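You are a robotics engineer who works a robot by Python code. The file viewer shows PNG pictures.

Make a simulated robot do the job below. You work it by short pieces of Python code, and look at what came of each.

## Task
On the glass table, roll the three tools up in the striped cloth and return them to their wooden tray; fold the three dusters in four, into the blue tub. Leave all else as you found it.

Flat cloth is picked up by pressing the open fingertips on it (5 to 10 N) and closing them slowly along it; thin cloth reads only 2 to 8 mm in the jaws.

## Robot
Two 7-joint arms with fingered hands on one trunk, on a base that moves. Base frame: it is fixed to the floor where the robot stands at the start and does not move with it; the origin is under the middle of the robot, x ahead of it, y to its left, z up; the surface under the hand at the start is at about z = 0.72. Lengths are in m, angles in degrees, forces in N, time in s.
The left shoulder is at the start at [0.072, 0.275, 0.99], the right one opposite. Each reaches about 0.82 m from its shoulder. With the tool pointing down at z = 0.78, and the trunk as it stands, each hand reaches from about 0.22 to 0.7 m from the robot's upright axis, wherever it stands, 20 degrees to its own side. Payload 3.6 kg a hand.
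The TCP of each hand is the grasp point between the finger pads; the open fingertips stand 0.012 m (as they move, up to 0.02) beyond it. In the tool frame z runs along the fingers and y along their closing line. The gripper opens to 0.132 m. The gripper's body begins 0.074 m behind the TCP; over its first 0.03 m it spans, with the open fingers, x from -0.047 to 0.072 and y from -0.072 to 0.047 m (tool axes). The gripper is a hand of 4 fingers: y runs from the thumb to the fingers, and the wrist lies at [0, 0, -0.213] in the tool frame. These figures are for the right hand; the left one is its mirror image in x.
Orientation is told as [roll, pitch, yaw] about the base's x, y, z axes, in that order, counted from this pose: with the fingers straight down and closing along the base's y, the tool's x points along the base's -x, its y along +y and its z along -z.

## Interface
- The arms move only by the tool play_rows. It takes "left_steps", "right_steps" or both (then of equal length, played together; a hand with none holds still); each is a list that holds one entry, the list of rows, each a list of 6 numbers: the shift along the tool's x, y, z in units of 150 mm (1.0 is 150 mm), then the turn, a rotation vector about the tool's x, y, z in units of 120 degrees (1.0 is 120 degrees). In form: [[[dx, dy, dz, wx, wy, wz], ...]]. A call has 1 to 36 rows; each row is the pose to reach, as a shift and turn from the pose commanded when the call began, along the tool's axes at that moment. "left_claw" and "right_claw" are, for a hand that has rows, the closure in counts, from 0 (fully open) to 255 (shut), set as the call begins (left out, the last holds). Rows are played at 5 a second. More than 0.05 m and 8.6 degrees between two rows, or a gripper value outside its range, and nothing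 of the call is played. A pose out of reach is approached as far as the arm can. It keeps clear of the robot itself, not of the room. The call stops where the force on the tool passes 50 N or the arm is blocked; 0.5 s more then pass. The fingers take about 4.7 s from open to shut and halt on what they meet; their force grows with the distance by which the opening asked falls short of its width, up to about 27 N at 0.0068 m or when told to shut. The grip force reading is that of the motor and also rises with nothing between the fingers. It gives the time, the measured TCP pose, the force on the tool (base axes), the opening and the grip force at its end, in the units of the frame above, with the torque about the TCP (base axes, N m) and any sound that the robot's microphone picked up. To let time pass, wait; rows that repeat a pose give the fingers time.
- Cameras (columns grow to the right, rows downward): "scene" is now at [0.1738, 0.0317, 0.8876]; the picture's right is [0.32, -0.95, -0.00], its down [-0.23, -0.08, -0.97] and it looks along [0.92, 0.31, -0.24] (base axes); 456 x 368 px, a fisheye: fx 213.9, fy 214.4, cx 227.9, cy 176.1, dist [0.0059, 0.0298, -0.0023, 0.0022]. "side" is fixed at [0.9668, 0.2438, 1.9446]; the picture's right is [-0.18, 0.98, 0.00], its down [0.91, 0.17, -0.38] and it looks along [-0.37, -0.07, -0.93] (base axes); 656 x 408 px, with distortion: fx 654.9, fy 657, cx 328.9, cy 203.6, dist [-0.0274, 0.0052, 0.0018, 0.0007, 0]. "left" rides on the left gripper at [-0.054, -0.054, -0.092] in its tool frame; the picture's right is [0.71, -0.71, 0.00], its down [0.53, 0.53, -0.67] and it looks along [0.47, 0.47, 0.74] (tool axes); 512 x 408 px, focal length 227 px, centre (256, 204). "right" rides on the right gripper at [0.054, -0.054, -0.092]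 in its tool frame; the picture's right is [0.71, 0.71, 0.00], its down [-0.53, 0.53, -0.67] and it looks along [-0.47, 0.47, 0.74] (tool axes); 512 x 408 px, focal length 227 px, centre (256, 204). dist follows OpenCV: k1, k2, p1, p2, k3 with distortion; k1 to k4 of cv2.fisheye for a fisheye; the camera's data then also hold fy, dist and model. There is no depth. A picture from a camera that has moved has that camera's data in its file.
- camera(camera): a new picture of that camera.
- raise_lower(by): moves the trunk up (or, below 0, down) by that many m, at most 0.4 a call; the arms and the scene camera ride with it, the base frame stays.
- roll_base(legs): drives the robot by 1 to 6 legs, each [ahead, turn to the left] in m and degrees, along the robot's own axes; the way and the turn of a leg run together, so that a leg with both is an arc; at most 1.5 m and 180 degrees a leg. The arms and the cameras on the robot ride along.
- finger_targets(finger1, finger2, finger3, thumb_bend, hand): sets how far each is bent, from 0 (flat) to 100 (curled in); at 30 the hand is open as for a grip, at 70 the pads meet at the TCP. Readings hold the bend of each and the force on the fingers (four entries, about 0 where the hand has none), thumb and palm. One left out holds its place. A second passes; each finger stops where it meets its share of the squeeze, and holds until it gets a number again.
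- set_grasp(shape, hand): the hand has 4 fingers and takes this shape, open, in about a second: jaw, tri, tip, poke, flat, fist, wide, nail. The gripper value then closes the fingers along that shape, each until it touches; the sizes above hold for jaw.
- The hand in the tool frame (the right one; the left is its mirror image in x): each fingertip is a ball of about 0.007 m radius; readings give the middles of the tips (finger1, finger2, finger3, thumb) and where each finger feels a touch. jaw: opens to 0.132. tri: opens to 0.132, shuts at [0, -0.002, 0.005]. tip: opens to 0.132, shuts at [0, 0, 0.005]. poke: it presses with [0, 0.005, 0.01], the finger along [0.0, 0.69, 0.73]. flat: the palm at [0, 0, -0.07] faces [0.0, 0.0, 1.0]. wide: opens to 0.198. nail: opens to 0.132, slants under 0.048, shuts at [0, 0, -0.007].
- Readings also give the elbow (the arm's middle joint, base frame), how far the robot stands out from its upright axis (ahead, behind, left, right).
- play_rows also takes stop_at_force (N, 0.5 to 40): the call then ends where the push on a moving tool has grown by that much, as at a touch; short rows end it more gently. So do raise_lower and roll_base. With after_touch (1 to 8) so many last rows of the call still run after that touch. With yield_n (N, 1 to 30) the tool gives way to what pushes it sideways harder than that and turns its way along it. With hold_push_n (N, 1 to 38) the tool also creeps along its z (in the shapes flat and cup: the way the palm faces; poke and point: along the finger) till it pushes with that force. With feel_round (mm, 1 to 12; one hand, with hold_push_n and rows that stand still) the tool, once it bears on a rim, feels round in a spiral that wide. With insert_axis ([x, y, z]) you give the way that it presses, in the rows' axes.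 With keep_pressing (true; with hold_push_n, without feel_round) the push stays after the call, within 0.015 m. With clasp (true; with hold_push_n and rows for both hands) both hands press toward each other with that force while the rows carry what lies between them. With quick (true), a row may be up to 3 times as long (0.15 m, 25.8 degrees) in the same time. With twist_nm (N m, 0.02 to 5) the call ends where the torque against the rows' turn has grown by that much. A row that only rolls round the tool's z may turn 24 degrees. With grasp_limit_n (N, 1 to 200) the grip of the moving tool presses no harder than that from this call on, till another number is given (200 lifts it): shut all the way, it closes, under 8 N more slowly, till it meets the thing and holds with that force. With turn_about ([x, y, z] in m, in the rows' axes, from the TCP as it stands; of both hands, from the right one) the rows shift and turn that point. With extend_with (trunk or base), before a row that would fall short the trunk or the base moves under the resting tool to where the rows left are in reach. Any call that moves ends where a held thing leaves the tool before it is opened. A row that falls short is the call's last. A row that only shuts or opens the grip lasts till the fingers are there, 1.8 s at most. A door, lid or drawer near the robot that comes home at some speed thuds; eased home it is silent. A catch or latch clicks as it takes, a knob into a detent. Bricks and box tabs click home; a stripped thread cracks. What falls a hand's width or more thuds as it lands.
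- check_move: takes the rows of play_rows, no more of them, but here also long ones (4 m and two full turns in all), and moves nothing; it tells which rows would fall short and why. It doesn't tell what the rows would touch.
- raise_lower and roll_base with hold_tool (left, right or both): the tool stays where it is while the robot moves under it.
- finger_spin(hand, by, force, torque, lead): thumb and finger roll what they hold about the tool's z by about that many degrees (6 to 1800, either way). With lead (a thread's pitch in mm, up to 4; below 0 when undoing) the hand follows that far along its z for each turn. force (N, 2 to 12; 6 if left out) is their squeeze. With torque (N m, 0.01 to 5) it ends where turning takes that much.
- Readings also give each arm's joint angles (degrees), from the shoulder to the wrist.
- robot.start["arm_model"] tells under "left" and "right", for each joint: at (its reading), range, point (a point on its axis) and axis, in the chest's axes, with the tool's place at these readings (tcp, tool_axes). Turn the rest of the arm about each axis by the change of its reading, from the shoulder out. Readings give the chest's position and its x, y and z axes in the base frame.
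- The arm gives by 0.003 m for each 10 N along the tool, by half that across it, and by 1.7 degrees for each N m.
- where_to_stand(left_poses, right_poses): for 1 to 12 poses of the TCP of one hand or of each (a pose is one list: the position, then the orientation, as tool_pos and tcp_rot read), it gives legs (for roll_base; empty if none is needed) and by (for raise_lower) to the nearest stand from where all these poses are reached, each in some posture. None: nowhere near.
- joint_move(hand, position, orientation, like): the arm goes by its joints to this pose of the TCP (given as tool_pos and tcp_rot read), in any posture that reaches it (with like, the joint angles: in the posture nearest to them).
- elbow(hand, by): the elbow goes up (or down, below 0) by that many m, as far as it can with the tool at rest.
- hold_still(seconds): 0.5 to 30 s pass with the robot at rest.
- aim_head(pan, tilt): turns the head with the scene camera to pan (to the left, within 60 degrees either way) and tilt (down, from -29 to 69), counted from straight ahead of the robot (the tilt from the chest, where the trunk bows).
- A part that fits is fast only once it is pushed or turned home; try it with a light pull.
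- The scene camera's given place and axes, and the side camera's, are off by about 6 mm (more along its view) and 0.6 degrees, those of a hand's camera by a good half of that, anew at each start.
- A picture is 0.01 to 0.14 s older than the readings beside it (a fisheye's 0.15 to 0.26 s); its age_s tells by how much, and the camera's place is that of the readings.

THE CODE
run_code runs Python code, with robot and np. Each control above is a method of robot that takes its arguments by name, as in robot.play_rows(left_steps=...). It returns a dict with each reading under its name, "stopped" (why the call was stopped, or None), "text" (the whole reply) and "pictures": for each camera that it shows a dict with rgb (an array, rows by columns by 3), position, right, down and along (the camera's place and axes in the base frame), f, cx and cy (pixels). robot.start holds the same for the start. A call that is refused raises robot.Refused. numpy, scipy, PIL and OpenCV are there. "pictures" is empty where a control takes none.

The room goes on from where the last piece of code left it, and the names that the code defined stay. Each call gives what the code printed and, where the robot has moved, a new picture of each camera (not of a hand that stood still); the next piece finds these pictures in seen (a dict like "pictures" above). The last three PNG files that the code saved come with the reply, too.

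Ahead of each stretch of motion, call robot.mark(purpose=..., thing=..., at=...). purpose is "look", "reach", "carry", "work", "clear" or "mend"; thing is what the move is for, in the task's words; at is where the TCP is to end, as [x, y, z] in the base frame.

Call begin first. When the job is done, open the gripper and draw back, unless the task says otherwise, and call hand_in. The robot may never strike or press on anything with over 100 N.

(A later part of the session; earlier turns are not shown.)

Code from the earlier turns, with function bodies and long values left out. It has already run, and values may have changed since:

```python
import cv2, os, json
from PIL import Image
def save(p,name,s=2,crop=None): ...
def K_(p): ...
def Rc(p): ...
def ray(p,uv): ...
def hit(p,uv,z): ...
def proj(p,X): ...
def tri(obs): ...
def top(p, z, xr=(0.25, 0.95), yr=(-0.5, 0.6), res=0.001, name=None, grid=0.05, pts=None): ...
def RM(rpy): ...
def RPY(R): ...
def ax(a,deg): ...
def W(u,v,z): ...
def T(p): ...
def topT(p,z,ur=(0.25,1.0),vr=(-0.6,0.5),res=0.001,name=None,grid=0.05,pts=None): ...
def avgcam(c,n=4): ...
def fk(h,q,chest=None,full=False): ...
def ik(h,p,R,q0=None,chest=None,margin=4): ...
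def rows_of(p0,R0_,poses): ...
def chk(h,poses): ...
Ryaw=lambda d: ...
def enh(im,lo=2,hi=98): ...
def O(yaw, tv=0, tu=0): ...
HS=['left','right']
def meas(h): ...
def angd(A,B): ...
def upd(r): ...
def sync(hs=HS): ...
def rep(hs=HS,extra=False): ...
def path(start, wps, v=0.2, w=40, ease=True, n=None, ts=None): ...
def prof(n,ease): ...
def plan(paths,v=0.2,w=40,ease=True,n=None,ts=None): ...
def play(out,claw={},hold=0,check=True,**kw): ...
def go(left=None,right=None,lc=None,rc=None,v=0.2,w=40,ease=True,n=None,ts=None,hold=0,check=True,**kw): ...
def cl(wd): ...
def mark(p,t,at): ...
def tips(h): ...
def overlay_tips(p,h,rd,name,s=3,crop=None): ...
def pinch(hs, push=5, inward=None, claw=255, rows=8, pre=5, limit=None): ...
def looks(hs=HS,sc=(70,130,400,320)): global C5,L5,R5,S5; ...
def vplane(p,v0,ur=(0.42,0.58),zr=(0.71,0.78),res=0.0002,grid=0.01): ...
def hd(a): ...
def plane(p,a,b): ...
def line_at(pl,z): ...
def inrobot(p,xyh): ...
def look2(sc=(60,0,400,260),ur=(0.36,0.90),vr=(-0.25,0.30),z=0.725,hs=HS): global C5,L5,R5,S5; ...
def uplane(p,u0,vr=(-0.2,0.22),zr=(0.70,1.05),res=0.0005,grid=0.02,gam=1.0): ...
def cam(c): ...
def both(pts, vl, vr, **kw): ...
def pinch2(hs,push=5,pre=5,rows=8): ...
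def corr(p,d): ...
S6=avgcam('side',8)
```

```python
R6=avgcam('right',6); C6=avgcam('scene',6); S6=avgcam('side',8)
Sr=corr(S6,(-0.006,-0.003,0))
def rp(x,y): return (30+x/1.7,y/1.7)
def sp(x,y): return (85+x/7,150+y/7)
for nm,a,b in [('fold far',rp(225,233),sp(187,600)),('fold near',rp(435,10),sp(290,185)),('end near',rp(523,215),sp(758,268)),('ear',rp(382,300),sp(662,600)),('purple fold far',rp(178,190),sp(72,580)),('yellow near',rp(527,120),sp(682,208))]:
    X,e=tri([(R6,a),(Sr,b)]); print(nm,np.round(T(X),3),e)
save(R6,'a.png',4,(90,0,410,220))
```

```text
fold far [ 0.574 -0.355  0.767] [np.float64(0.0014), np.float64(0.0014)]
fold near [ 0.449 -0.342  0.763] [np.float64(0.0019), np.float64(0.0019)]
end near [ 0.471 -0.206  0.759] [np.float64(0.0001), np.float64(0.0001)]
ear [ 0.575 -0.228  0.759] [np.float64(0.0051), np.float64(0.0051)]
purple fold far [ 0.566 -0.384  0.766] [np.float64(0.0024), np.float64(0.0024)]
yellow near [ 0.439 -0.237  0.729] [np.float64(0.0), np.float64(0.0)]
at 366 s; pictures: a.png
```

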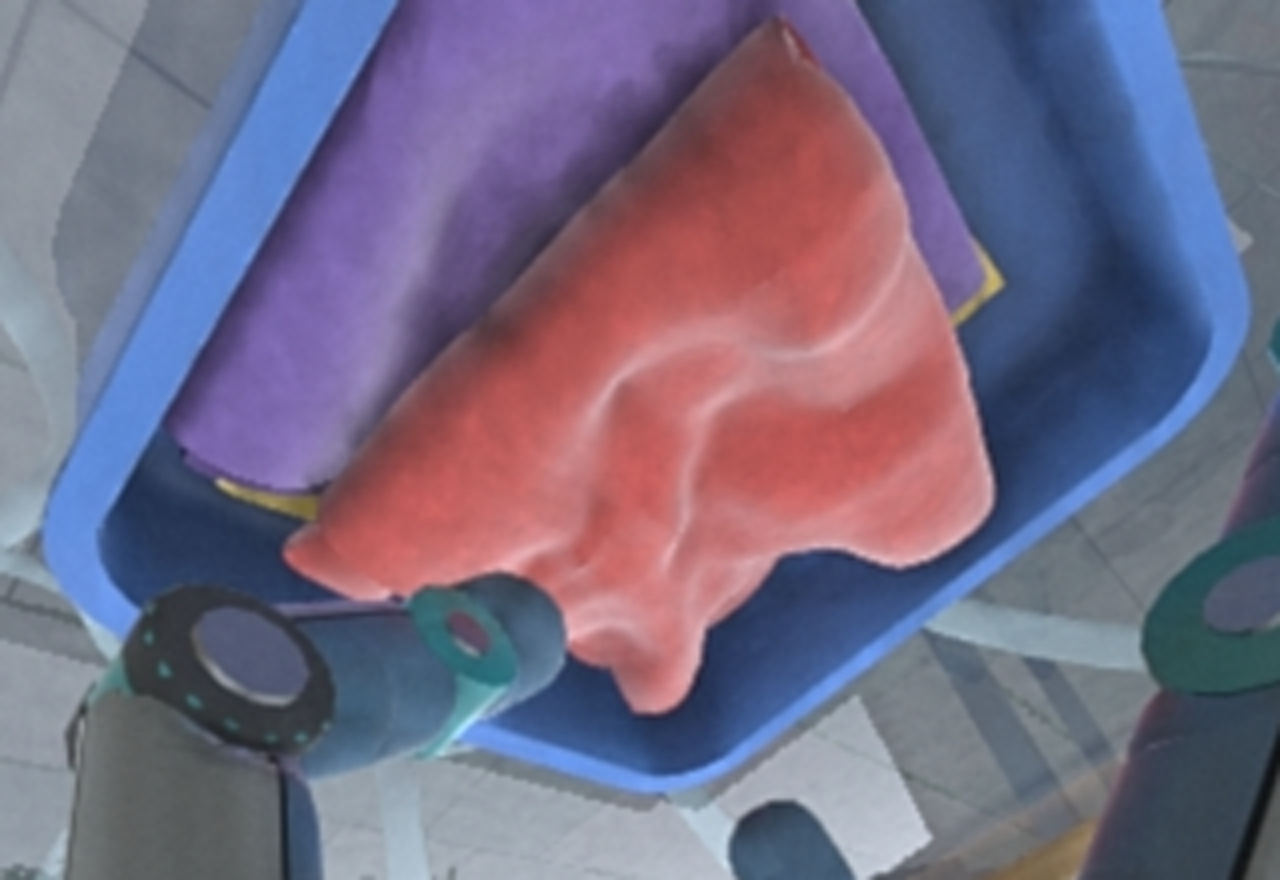

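```python
mark('clear','dusters and tools',W(0.48,-0.37,0.93))
go(left=[(W(0.49,0.25,0.93),O(-255))],right=[(W(0.48,-0.37,0.93),O(0,0,-12))],lc=0,rc=0,v=0.1,w=20,hold=3)
rep(HS)
S6=avgcam('side',8); C6=avgcam('scene',4); L6=avgcam('left',4); R6=avgcam('right',4)
save(S6,'a.png',2.2)
Image.fromarray(np.hstack([cv2.resize(p['rgb'],None,fx=1.5,fy=1.5,interpolation=cv2.INTER_CUBIC) for p in (L6,R6)])).save('b.png')
s0=robot.start['pictures']['side']['rgb']
Image.fromarray(cv2.resize(np.asarray(s0).astype(np.uint8),None,fx=2.2,fy=2.2,interpolation=cv2.INTER_CUBIC)).save('c.png')
```

```text
t 367.4 stopped None
  left uvz [0.4893 0.2512 0.9281] rot [0.3, 0.0, 115.3] F [-0.4 -0.3  0.5] w 0.132 gf 0.0 ff [0.1, 0.0, 0.0, 0.0, 0.0, 0.1]
  right uvz [ 0.4799 -0.3695  0.928 ] rot [12.0, 0.0, 10.4] F [ 0.2 -0.2  0.2] w 0.1318 gf 0.0 ff [0.0, 0.0, 0.0, 0.1, 0.0, 0.1]
at 367 s; pictures: scene, right, left, side, a.png, b.png, c.png
```

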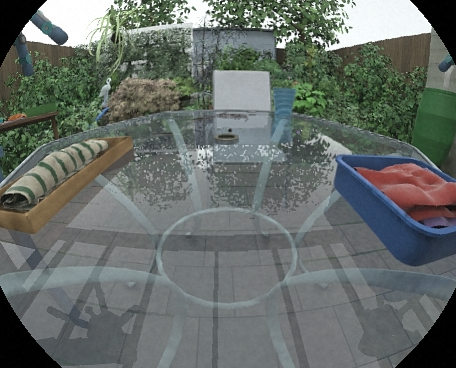

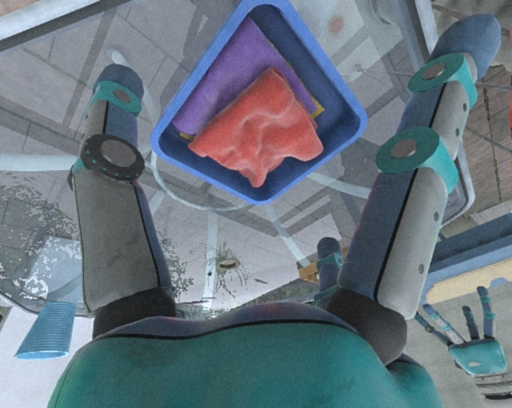

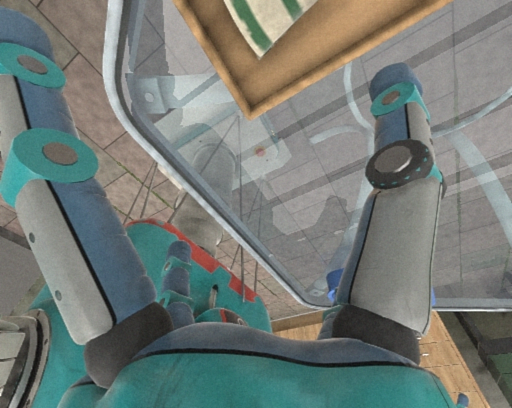

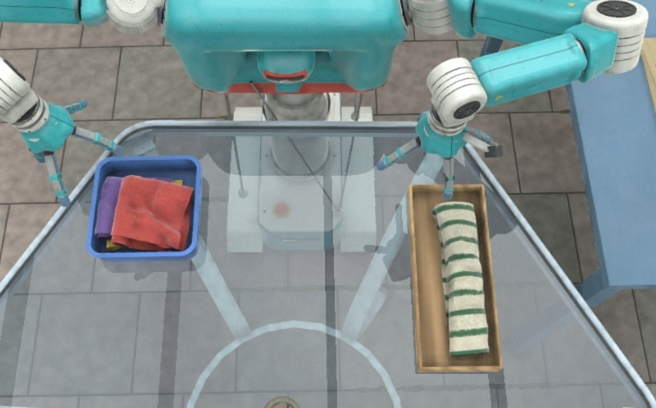

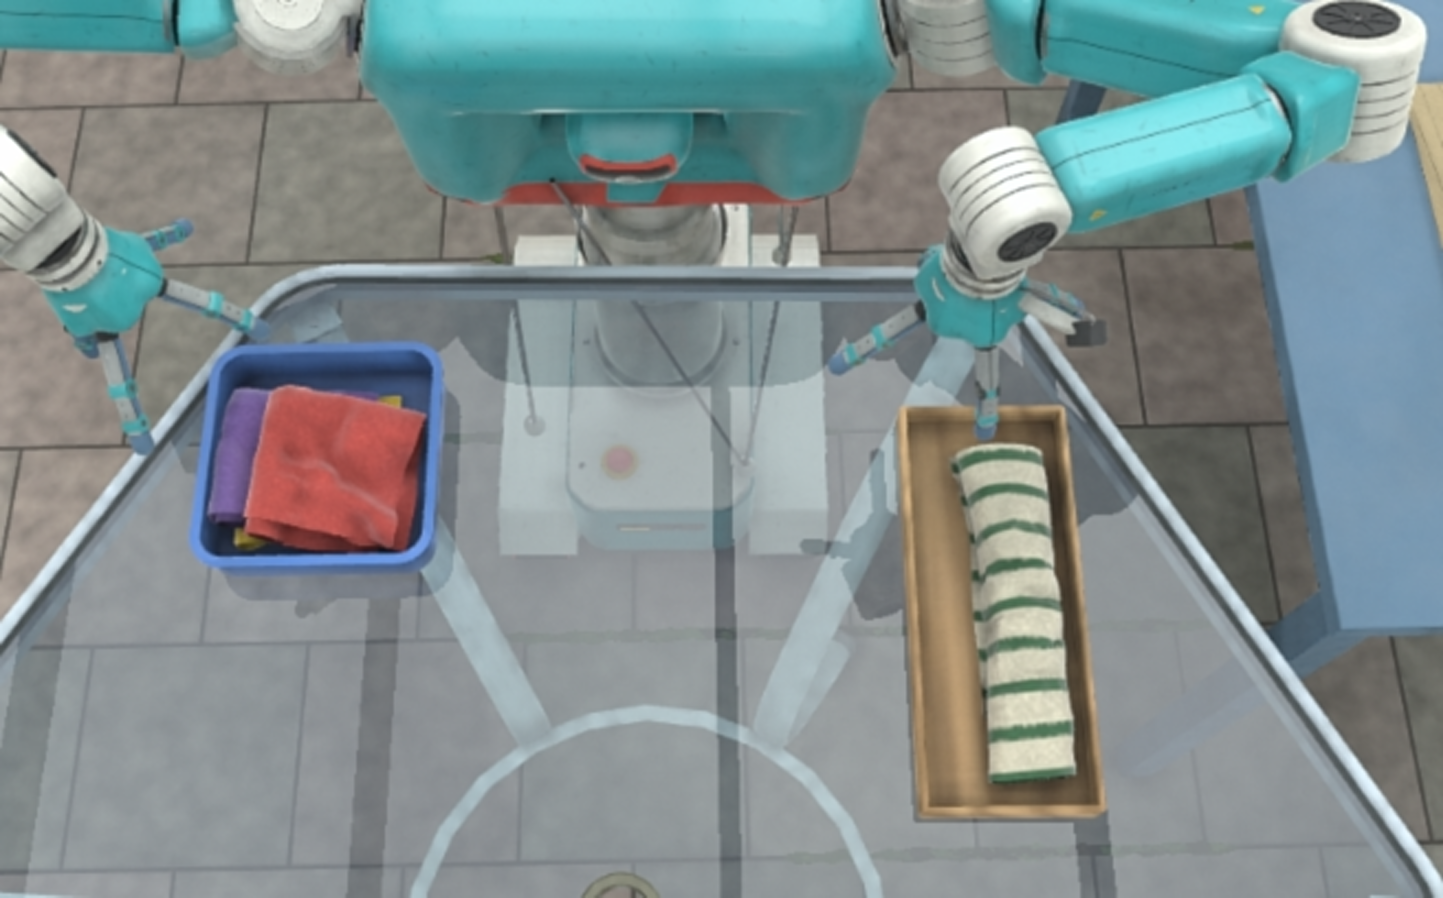

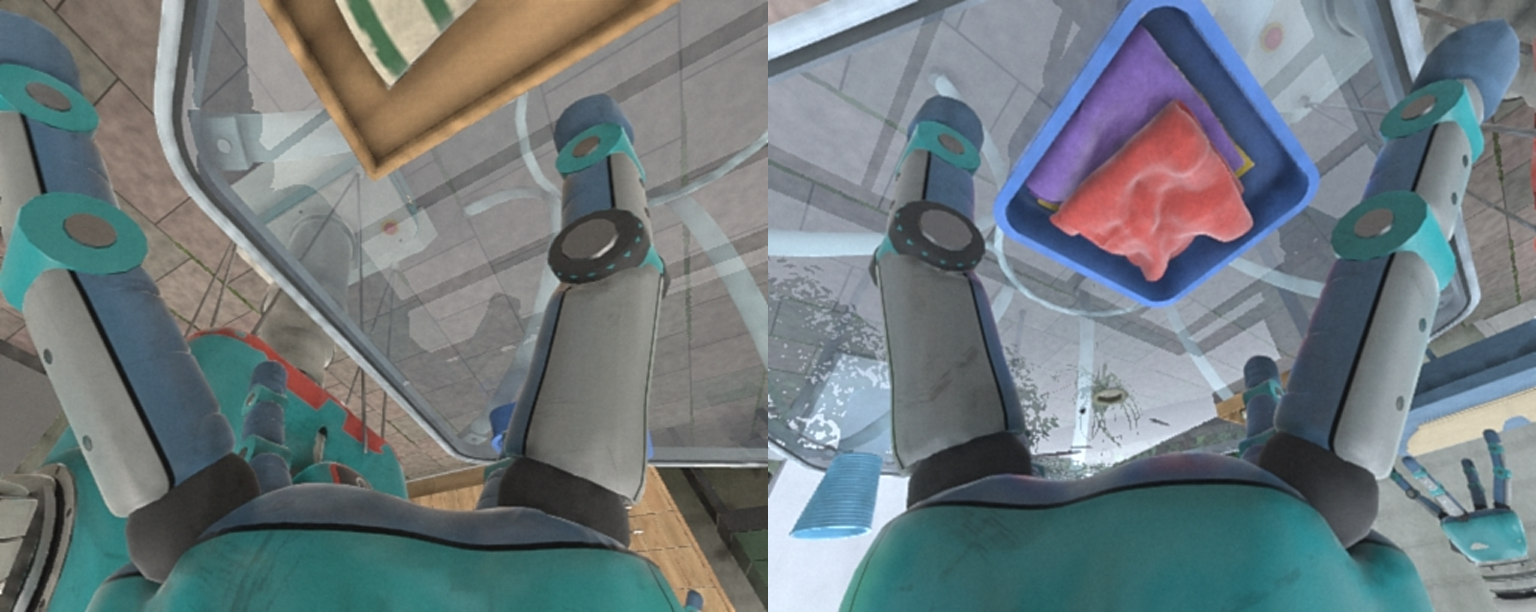

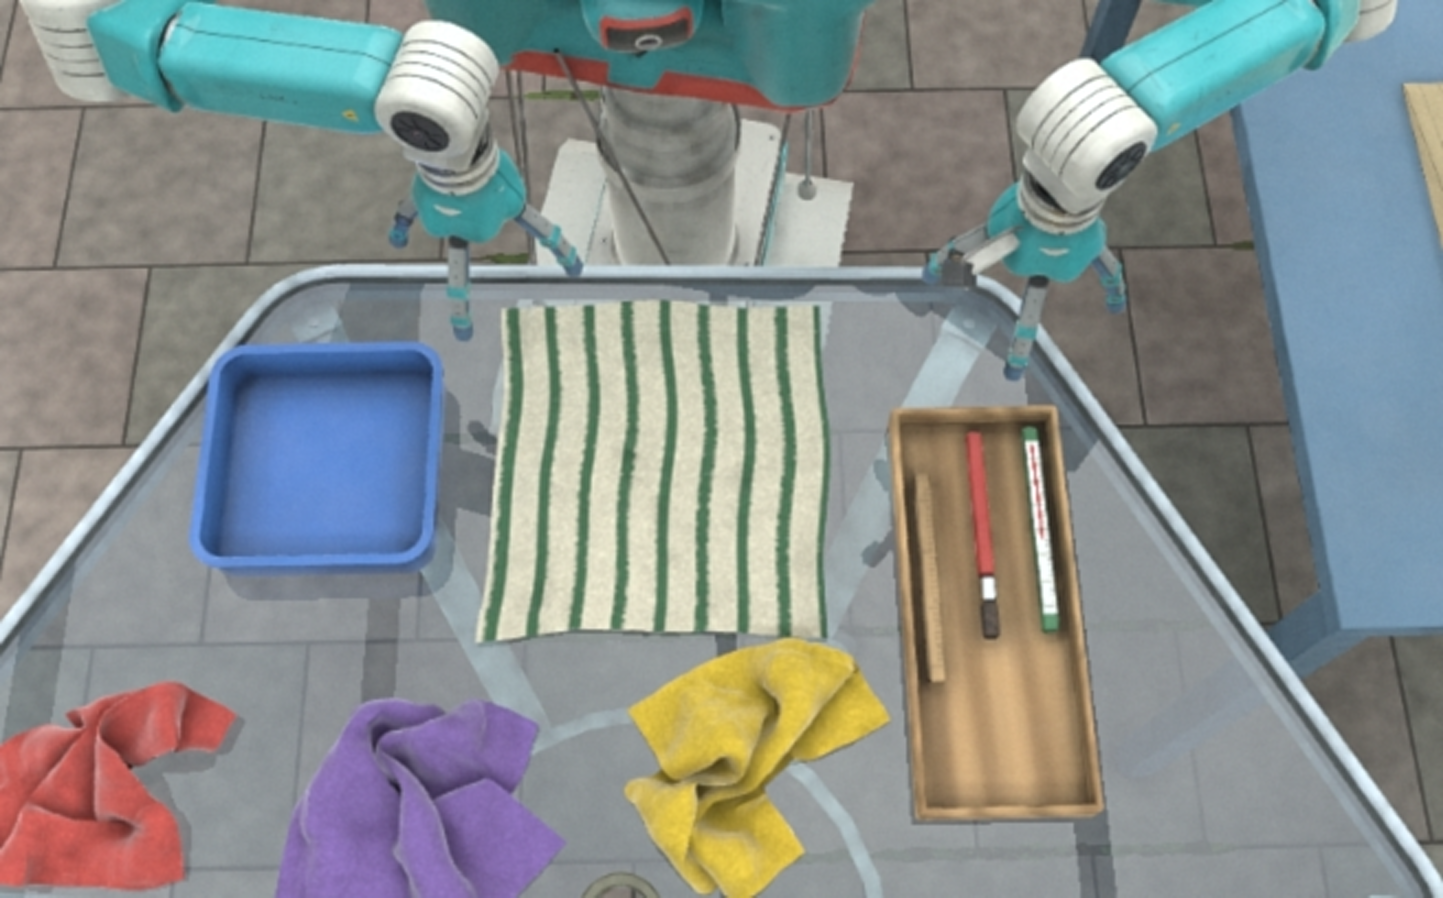

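Request:
hand_in()

```text
Handed in.
```

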